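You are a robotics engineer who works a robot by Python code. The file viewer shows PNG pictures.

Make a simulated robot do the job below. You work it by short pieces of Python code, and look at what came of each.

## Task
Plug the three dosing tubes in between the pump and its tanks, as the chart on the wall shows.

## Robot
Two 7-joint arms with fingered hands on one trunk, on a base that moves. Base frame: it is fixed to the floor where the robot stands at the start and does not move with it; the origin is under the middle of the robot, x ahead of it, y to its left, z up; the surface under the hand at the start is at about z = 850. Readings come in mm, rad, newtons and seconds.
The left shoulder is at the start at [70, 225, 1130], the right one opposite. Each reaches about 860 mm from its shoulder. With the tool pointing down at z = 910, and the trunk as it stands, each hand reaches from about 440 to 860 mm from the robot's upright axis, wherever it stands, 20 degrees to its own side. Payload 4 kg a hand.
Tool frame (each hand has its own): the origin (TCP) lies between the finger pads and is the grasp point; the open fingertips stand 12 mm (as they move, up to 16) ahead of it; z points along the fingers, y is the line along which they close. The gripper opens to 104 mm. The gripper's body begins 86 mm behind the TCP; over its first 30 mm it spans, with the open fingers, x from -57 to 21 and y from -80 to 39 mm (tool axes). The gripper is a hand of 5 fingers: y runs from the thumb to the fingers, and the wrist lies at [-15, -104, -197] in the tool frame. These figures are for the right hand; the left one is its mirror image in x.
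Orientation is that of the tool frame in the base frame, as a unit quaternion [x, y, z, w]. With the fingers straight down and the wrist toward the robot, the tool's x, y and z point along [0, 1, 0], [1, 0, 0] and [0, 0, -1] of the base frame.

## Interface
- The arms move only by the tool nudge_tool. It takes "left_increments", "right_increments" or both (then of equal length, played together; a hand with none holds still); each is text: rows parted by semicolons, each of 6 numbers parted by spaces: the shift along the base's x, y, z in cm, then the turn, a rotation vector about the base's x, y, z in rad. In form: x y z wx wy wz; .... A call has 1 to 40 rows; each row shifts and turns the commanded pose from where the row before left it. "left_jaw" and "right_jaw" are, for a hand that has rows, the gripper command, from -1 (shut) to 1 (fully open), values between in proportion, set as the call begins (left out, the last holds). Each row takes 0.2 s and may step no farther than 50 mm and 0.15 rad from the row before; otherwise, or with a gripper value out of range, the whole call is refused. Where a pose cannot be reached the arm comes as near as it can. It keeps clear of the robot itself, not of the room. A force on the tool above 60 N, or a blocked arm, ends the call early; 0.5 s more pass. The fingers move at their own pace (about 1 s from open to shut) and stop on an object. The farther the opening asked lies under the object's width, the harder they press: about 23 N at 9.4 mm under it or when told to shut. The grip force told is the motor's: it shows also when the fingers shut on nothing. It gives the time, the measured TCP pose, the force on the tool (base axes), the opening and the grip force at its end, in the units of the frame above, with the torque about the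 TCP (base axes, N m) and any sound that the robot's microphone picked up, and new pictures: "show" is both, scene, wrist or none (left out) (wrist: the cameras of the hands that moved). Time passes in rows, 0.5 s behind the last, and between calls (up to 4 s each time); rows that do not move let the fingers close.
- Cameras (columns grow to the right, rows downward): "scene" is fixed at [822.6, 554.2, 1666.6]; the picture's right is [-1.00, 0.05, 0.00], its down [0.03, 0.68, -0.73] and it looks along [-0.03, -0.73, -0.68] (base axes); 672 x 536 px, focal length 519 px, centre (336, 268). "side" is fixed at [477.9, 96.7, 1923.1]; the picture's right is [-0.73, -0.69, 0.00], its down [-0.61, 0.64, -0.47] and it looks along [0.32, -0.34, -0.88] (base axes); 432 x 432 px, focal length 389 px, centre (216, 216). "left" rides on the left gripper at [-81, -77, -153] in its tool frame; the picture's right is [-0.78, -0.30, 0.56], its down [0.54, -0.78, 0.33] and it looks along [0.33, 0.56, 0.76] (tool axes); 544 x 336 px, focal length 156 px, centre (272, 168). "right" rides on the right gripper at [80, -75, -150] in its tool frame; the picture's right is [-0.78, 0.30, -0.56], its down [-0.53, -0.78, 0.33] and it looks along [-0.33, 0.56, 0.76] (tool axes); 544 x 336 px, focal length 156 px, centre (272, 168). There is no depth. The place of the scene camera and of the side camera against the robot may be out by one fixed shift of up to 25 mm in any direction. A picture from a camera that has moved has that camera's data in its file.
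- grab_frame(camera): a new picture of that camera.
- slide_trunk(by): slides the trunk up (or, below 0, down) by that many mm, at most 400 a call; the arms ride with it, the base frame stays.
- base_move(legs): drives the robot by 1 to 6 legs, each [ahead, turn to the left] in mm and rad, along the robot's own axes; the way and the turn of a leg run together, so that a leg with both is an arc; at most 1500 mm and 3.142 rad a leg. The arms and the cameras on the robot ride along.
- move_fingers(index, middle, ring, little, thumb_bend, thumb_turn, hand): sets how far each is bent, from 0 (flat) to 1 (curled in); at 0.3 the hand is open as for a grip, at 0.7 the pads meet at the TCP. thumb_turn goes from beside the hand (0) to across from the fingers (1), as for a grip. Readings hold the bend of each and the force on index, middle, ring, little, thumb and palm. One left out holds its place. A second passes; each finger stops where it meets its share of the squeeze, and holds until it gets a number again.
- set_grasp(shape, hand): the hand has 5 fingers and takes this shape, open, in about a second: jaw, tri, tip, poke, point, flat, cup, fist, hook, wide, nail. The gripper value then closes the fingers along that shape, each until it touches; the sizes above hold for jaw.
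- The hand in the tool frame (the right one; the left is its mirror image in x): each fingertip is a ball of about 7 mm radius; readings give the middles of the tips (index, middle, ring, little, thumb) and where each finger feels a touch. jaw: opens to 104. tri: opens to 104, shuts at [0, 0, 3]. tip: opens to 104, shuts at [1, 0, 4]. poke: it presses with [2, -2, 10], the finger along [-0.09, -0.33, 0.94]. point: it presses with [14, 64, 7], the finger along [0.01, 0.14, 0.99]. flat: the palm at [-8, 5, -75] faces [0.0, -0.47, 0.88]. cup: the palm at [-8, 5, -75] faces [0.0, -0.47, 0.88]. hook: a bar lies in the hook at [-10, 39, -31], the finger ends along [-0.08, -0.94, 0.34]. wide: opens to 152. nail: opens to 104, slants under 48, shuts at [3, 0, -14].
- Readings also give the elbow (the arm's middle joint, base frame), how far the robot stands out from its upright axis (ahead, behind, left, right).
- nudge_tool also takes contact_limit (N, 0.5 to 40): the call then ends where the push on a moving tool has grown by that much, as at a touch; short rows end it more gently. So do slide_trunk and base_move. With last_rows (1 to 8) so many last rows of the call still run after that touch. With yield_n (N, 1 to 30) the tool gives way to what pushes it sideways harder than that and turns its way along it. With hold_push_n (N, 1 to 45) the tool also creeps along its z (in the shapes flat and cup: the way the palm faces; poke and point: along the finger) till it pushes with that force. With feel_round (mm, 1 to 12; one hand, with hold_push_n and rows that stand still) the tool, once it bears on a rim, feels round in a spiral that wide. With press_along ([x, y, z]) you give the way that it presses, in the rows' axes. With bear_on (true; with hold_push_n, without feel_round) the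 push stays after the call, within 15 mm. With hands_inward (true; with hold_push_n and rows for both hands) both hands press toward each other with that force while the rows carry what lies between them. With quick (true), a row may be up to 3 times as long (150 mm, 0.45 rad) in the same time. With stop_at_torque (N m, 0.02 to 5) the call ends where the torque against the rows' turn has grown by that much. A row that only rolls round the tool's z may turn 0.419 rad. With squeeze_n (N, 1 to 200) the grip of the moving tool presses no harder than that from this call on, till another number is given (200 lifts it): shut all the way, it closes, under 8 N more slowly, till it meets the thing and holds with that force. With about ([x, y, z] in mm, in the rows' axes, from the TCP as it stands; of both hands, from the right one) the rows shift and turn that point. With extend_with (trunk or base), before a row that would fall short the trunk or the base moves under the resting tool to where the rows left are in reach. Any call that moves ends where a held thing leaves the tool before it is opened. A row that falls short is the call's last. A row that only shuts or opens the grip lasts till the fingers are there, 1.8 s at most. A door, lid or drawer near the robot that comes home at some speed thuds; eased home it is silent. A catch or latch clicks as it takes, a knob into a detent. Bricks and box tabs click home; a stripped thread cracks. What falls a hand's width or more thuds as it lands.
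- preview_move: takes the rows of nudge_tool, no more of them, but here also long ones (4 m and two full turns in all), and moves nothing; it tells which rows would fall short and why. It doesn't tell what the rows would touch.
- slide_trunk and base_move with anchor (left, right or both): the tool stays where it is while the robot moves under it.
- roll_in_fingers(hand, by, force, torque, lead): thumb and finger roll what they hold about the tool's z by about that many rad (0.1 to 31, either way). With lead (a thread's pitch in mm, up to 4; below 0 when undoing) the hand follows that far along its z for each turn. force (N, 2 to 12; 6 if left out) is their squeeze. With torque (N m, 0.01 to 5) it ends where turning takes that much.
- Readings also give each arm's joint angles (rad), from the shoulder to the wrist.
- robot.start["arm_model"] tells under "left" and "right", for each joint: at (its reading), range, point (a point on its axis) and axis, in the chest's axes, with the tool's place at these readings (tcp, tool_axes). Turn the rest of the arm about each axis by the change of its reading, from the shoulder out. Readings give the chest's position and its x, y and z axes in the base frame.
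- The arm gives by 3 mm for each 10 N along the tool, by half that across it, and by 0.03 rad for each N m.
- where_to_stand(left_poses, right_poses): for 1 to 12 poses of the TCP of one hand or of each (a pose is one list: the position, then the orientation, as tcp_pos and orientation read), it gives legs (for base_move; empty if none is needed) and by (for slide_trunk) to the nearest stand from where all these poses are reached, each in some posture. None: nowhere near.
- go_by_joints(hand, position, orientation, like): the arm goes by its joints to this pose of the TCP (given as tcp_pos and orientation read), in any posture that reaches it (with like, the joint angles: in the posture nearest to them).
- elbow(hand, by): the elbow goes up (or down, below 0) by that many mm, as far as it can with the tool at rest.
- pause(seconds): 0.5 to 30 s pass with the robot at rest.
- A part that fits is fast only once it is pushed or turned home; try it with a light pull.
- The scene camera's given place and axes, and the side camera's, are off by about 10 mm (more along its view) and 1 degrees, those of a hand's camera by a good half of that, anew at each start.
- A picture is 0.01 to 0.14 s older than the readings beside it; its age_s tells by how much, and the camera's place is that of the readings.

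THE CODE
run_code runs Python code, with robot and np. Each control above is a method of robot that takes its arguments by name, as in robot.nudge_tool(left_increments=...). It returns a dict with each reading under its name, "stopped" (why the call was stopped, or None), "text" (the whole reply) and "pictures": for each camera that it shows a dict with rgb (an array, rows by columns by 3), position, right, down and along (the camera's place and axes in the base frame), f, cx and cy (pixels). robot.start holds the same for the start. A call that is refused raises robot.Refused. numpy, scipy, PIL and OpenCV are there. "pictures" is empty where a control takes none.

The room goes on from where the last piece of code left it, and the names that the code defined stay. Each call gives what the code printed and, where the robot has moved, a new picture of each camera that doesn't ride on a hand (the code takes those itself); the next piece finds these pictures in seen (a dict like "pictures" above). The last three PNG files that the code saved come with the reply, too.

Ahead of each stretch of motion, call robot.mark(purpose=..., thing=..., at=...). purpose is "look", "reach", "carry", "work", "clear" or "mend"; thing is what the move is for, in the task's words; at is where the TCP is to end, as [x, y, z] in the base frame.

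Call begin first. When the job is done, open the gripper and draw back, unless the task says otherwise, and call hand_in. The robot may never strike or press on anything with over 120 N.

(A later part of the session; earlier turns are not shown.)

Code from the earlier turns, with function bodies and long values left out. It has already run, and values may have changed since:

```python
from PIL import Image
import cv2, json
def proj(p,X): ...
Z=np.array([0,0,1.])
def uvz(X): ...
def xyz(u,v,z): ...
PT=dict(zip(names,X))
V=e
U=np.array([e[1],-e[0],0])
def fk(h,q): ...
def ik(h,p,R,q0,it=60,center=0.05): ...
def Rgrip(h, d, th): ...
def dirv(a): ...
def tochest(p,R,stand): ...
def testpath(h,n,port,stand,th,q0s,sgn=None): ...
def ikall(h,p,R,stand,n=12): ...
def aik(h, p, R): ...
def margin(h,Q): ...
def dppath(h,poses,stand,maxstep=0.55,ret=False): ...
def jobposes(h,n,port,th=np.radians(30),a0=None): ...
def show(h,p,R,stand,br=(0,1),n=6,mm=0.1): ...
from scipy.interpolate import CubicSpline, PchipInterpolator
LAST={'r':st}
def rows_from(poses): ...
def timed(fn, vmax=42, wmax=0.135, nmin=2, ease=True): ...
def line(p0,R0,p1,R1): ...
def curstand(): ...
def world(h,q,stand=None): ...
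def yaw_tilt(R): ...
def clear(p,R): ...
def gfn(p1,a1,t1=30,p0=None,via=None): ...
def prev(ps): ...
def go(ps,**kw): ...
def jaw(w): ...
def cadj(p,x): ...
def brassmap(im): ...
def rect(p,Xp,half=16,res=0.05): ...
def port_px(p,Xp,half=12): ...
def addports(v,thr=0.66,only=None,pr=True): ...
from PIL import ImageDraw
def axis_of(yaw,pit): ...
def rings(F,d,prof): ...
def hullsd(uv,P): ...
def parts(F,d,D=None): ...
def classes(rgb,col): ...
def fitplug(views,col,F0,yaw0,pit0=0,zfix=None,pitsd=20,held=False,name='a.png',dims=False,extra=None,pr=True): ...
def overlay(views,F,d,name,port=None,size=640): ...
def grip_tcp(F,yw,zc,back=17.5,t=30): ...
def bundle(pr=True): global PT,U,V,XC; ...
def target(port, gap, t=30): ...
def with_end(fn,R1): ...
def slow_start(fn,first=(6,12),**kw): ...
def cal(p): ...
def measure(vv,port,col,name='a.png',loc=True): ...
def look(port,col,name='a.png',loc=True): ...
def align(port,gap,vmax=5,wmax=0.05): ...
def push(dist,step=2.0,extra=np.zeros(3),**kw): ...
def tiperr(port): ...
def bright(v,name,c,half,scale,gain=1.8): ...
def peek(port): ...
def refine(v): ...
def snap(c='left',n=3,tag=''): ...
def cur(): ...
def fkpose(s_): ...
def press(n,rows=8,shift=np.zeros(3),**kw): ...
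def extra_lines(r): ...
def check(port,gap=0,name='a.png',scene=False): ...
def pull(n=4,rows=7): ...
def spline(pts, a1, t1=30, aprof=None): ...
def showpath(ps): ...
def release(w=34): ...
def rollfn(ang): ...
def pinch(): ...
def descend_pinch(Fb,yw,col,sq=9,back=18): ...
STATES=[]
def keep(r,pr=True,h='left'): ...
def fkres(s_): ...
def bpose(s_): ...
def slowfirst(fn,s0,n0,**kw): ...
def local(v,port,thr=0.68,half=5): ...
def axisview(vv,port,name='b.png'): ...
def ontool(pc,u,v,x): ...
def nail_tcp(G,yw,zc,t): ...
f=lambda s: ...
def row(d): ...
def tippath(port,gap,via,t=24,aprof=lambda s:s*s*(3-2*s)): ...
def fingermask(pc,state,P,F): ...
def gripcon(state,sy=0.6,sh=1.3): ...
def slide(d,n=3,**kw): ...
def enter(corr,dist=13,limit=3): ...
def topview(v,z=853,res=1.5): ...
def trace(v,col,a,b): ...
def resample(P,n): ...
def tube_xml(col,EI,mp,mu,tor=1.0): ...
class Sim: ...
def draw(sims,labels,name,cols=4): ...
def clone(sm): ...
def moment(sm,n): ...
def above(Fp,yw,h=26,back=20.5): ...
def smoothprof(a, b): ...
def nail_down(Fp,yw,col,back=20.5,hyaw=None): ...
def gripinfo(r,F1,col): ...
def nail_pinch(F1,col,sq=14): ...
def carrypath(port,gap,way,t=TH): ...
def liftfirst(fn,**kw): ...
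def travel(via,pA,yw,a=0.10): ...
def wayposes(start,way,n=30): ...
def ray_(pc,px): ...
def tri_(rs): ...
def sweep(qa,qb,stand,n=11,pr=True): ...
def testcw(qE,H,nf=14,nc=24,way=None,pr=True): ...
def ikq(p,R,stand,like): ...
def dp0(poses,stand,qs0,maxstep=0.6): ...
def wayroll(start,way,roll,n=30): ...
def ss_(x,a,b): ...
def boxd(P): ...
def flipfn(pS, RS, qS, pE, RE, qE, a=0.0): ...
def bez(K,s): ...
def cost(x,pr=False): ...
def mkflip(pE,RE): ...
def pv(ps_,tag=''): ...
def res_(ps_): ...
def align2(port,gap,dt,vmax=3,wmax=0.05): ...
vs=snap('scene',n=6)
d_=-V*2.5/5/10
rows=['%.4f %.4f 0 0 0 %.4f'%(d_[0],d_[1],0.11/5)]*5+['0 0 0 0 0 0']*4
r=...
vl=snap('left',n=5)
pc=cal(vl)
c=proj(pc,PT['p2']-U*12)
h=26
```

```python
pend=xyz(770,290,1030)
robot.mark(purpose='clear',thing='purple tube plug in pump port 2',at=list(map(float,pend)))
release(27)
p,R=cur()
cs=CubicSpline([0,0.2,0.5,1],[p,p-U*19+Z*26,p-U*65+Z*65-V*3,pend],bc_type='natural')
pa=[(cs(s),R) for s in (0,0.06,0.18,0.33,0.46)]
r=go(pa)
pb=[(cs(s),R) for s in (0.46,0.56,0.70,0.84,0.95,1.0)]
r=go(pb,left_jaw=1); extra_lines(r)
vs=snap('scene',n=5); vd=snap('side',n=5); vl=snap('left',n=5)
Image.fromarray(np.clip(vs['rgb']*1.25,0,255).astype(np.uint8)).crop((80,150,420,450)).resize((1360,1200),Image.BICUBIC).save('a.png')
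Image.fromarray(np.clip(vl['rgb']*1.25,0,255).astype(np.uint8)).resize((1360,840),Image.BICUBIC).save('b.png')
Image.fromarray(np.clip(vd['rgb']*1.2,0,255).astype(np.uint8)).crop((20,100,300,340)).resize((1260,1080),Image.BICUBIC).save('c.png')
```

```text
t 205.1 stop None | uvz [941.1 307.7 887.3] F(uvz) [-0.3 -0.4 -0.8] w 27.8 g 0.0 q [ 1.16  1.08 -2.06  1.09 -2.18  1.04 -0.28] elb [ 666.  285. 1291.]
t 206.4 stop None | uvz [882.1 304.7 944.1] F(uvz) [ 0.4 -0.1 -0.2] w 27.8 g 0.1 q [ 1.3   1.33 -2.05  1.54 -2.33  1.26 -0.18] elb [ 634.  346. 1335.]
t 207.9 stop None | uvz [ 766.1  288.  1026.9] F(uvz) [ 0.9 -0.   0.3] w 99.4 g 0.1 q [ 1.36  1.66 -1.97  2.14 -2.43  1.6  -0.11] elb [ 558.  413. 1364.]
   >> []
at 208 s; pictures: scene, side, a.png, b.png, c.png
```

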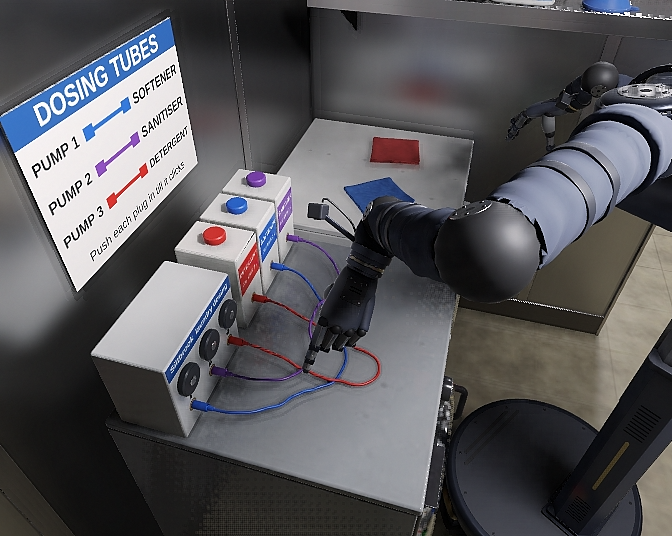

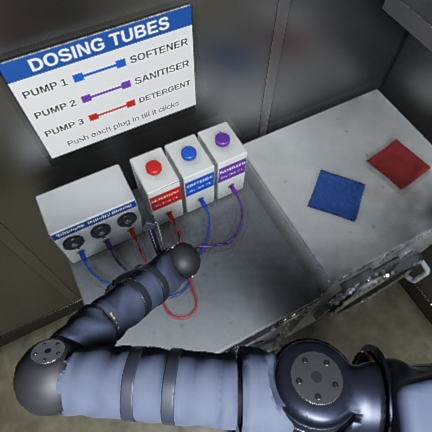

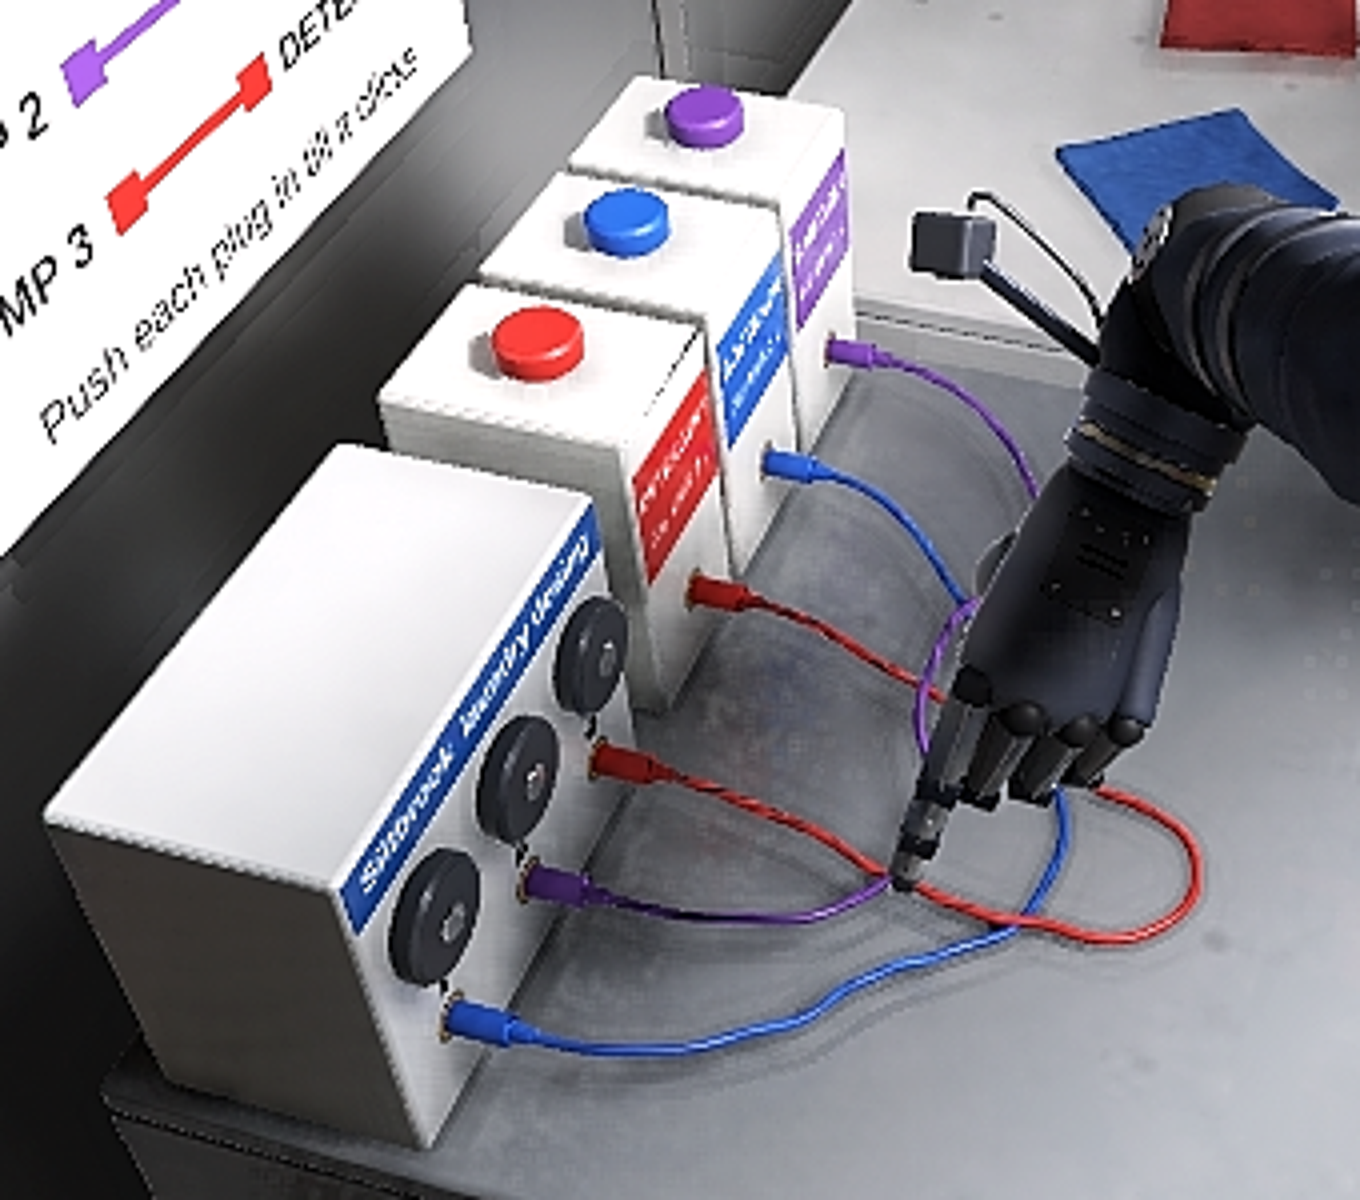

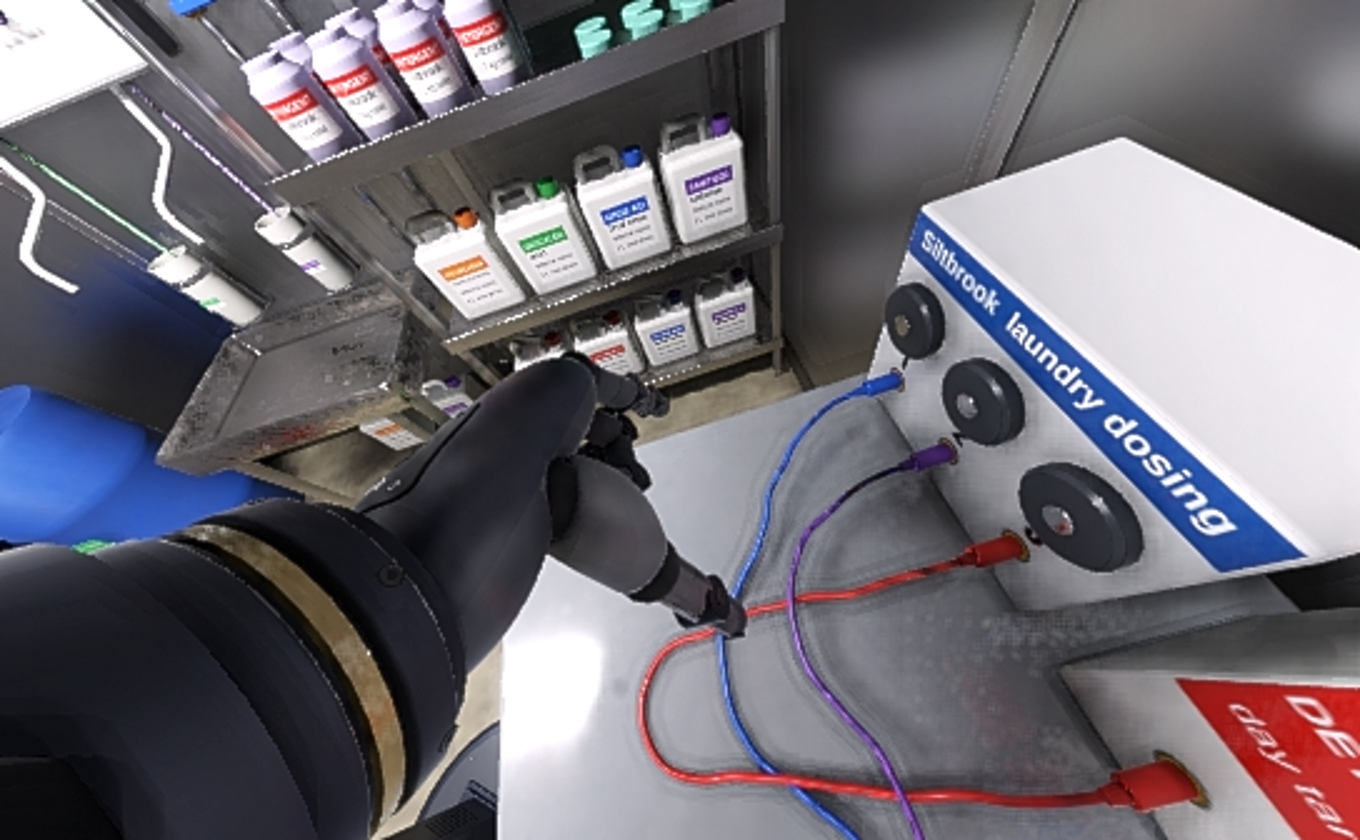

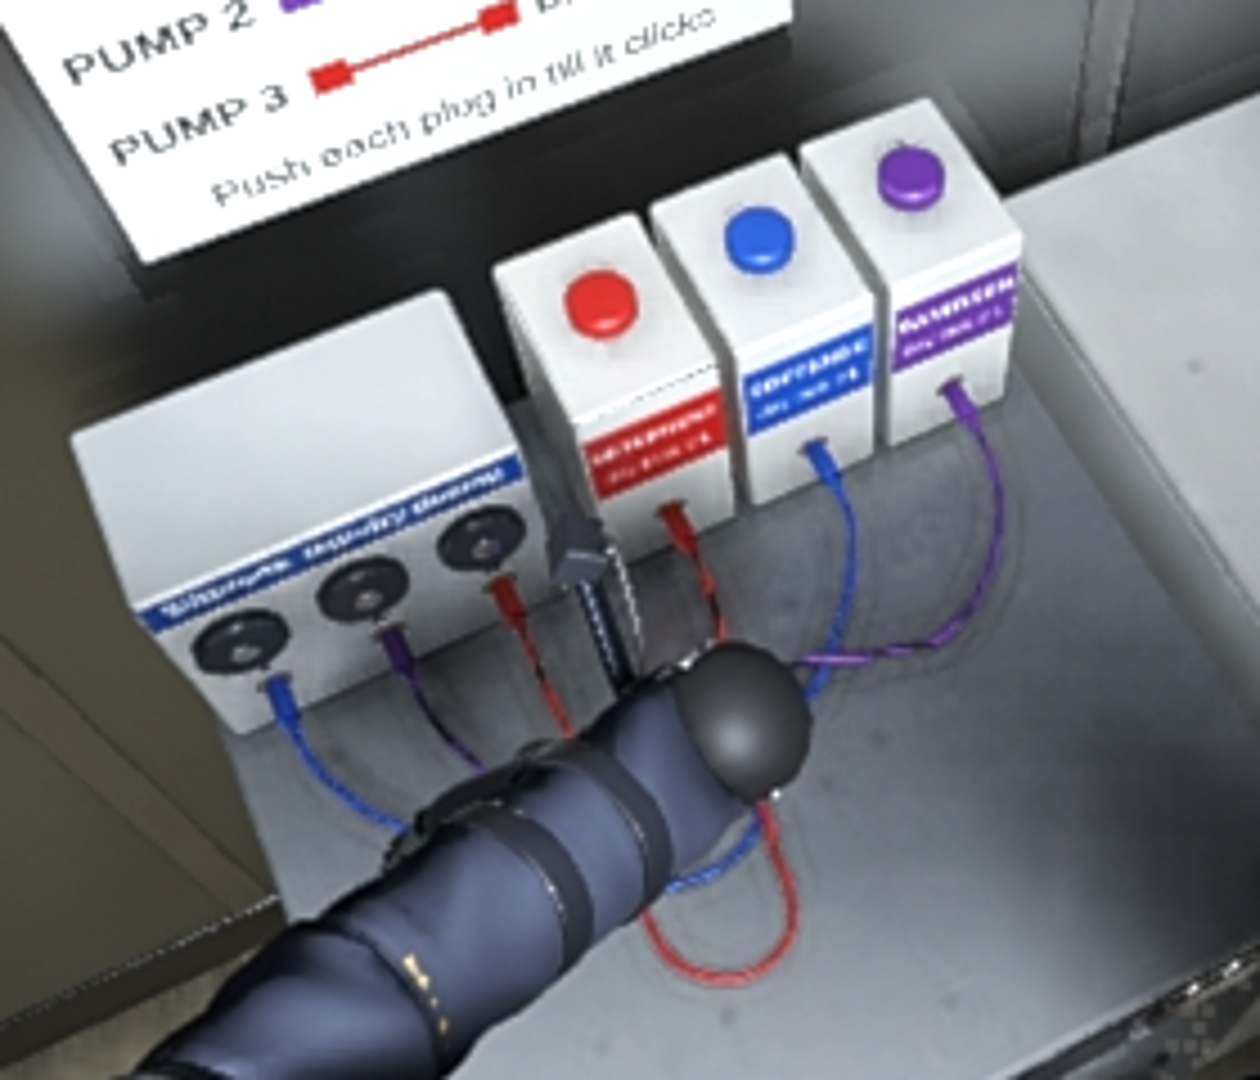

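```python
tiles=[]
for port,col in (('p1','b'),('p2','z'),('p3','r'),('tD','r'),('tS','b'),('tZ','z')):
    pc=cal(vs); c=proj(pc,PT[port]-U*14); half=int(30*pc['f']/((PT[port]-pc['position'])@pc['along']))+1; x0,y0=int(c[0])-half,int(c[1])-half
    im=Image.fromarray(np.clip(vs['rgb']*1.3,0,255).astype(np.uint8)).crop((x0,y0,x0+2*half,y0+2*half)).resize((440,440),Image.BICUBIC); k=440/(2*half); dr=ImageDraw.Draw(im)
    pts=((proj(pc,parts(PT[port],U)[0])-[x0,y0])*k).astype(np.float32); hl=cv2.convexHull(pts)[:,0]; dr.line([tuple(q) for q in hl]+[tuple(hl[0])],fill=(0,255,0)); dr.text((5,5),port,fill=(255,255,0)); tiles.append(np.array(im))
Image.fromarray(np.vstack([np.hstack(tiles[:3]),np.hstack(tiles[3:])])).save('a.png')
print(LAST['r']['left_grip_width'],LAST['r']['left_finger forces'],LAST['r']['right_grip_width'])
```

```text
99.4 [0.0, 0.1, 0.0, 0.1, 0.1, 0.1] 103.7
at 208 s; pictures: a.png
```

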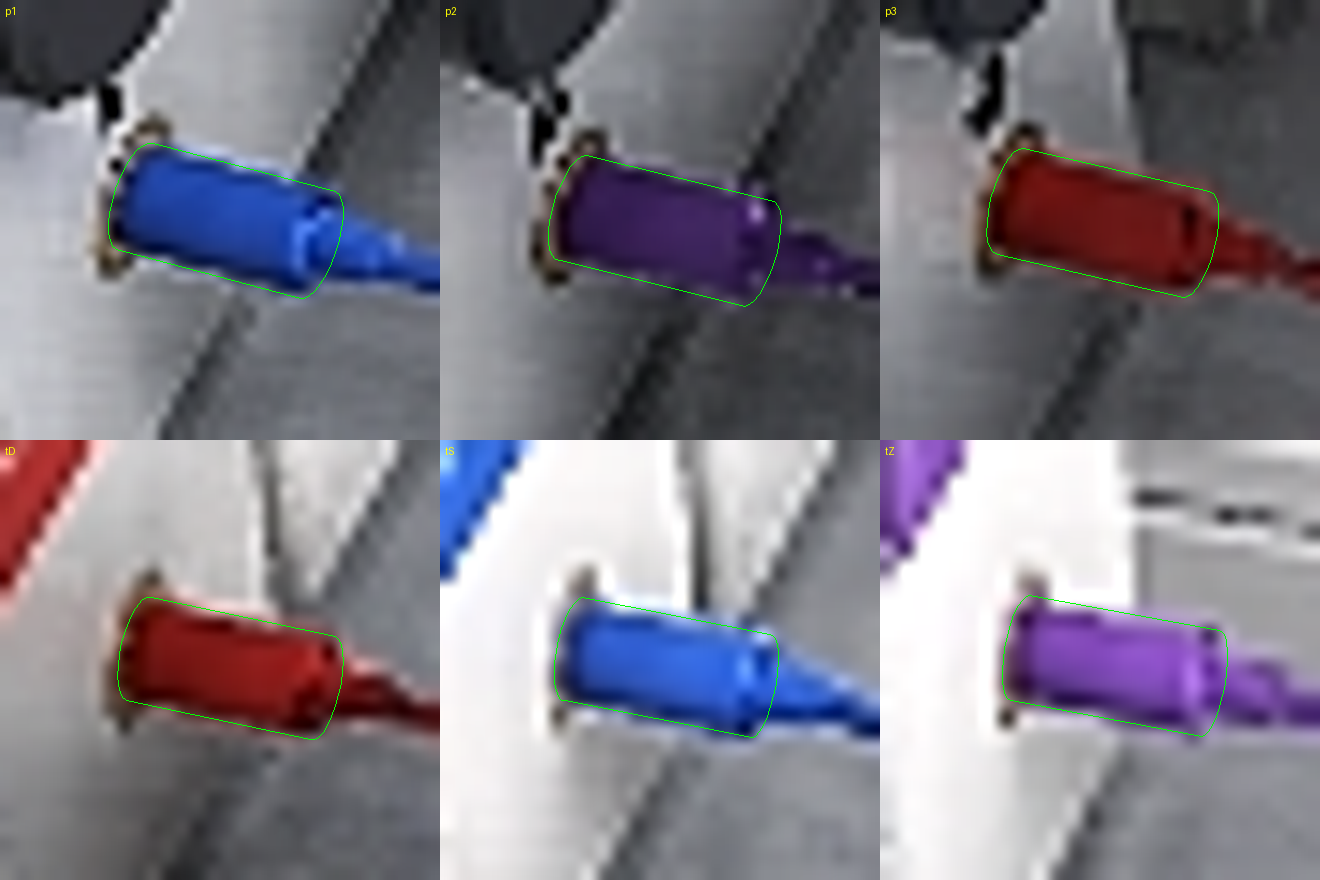

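Request:
hand_in()

```text
Handed in.
```

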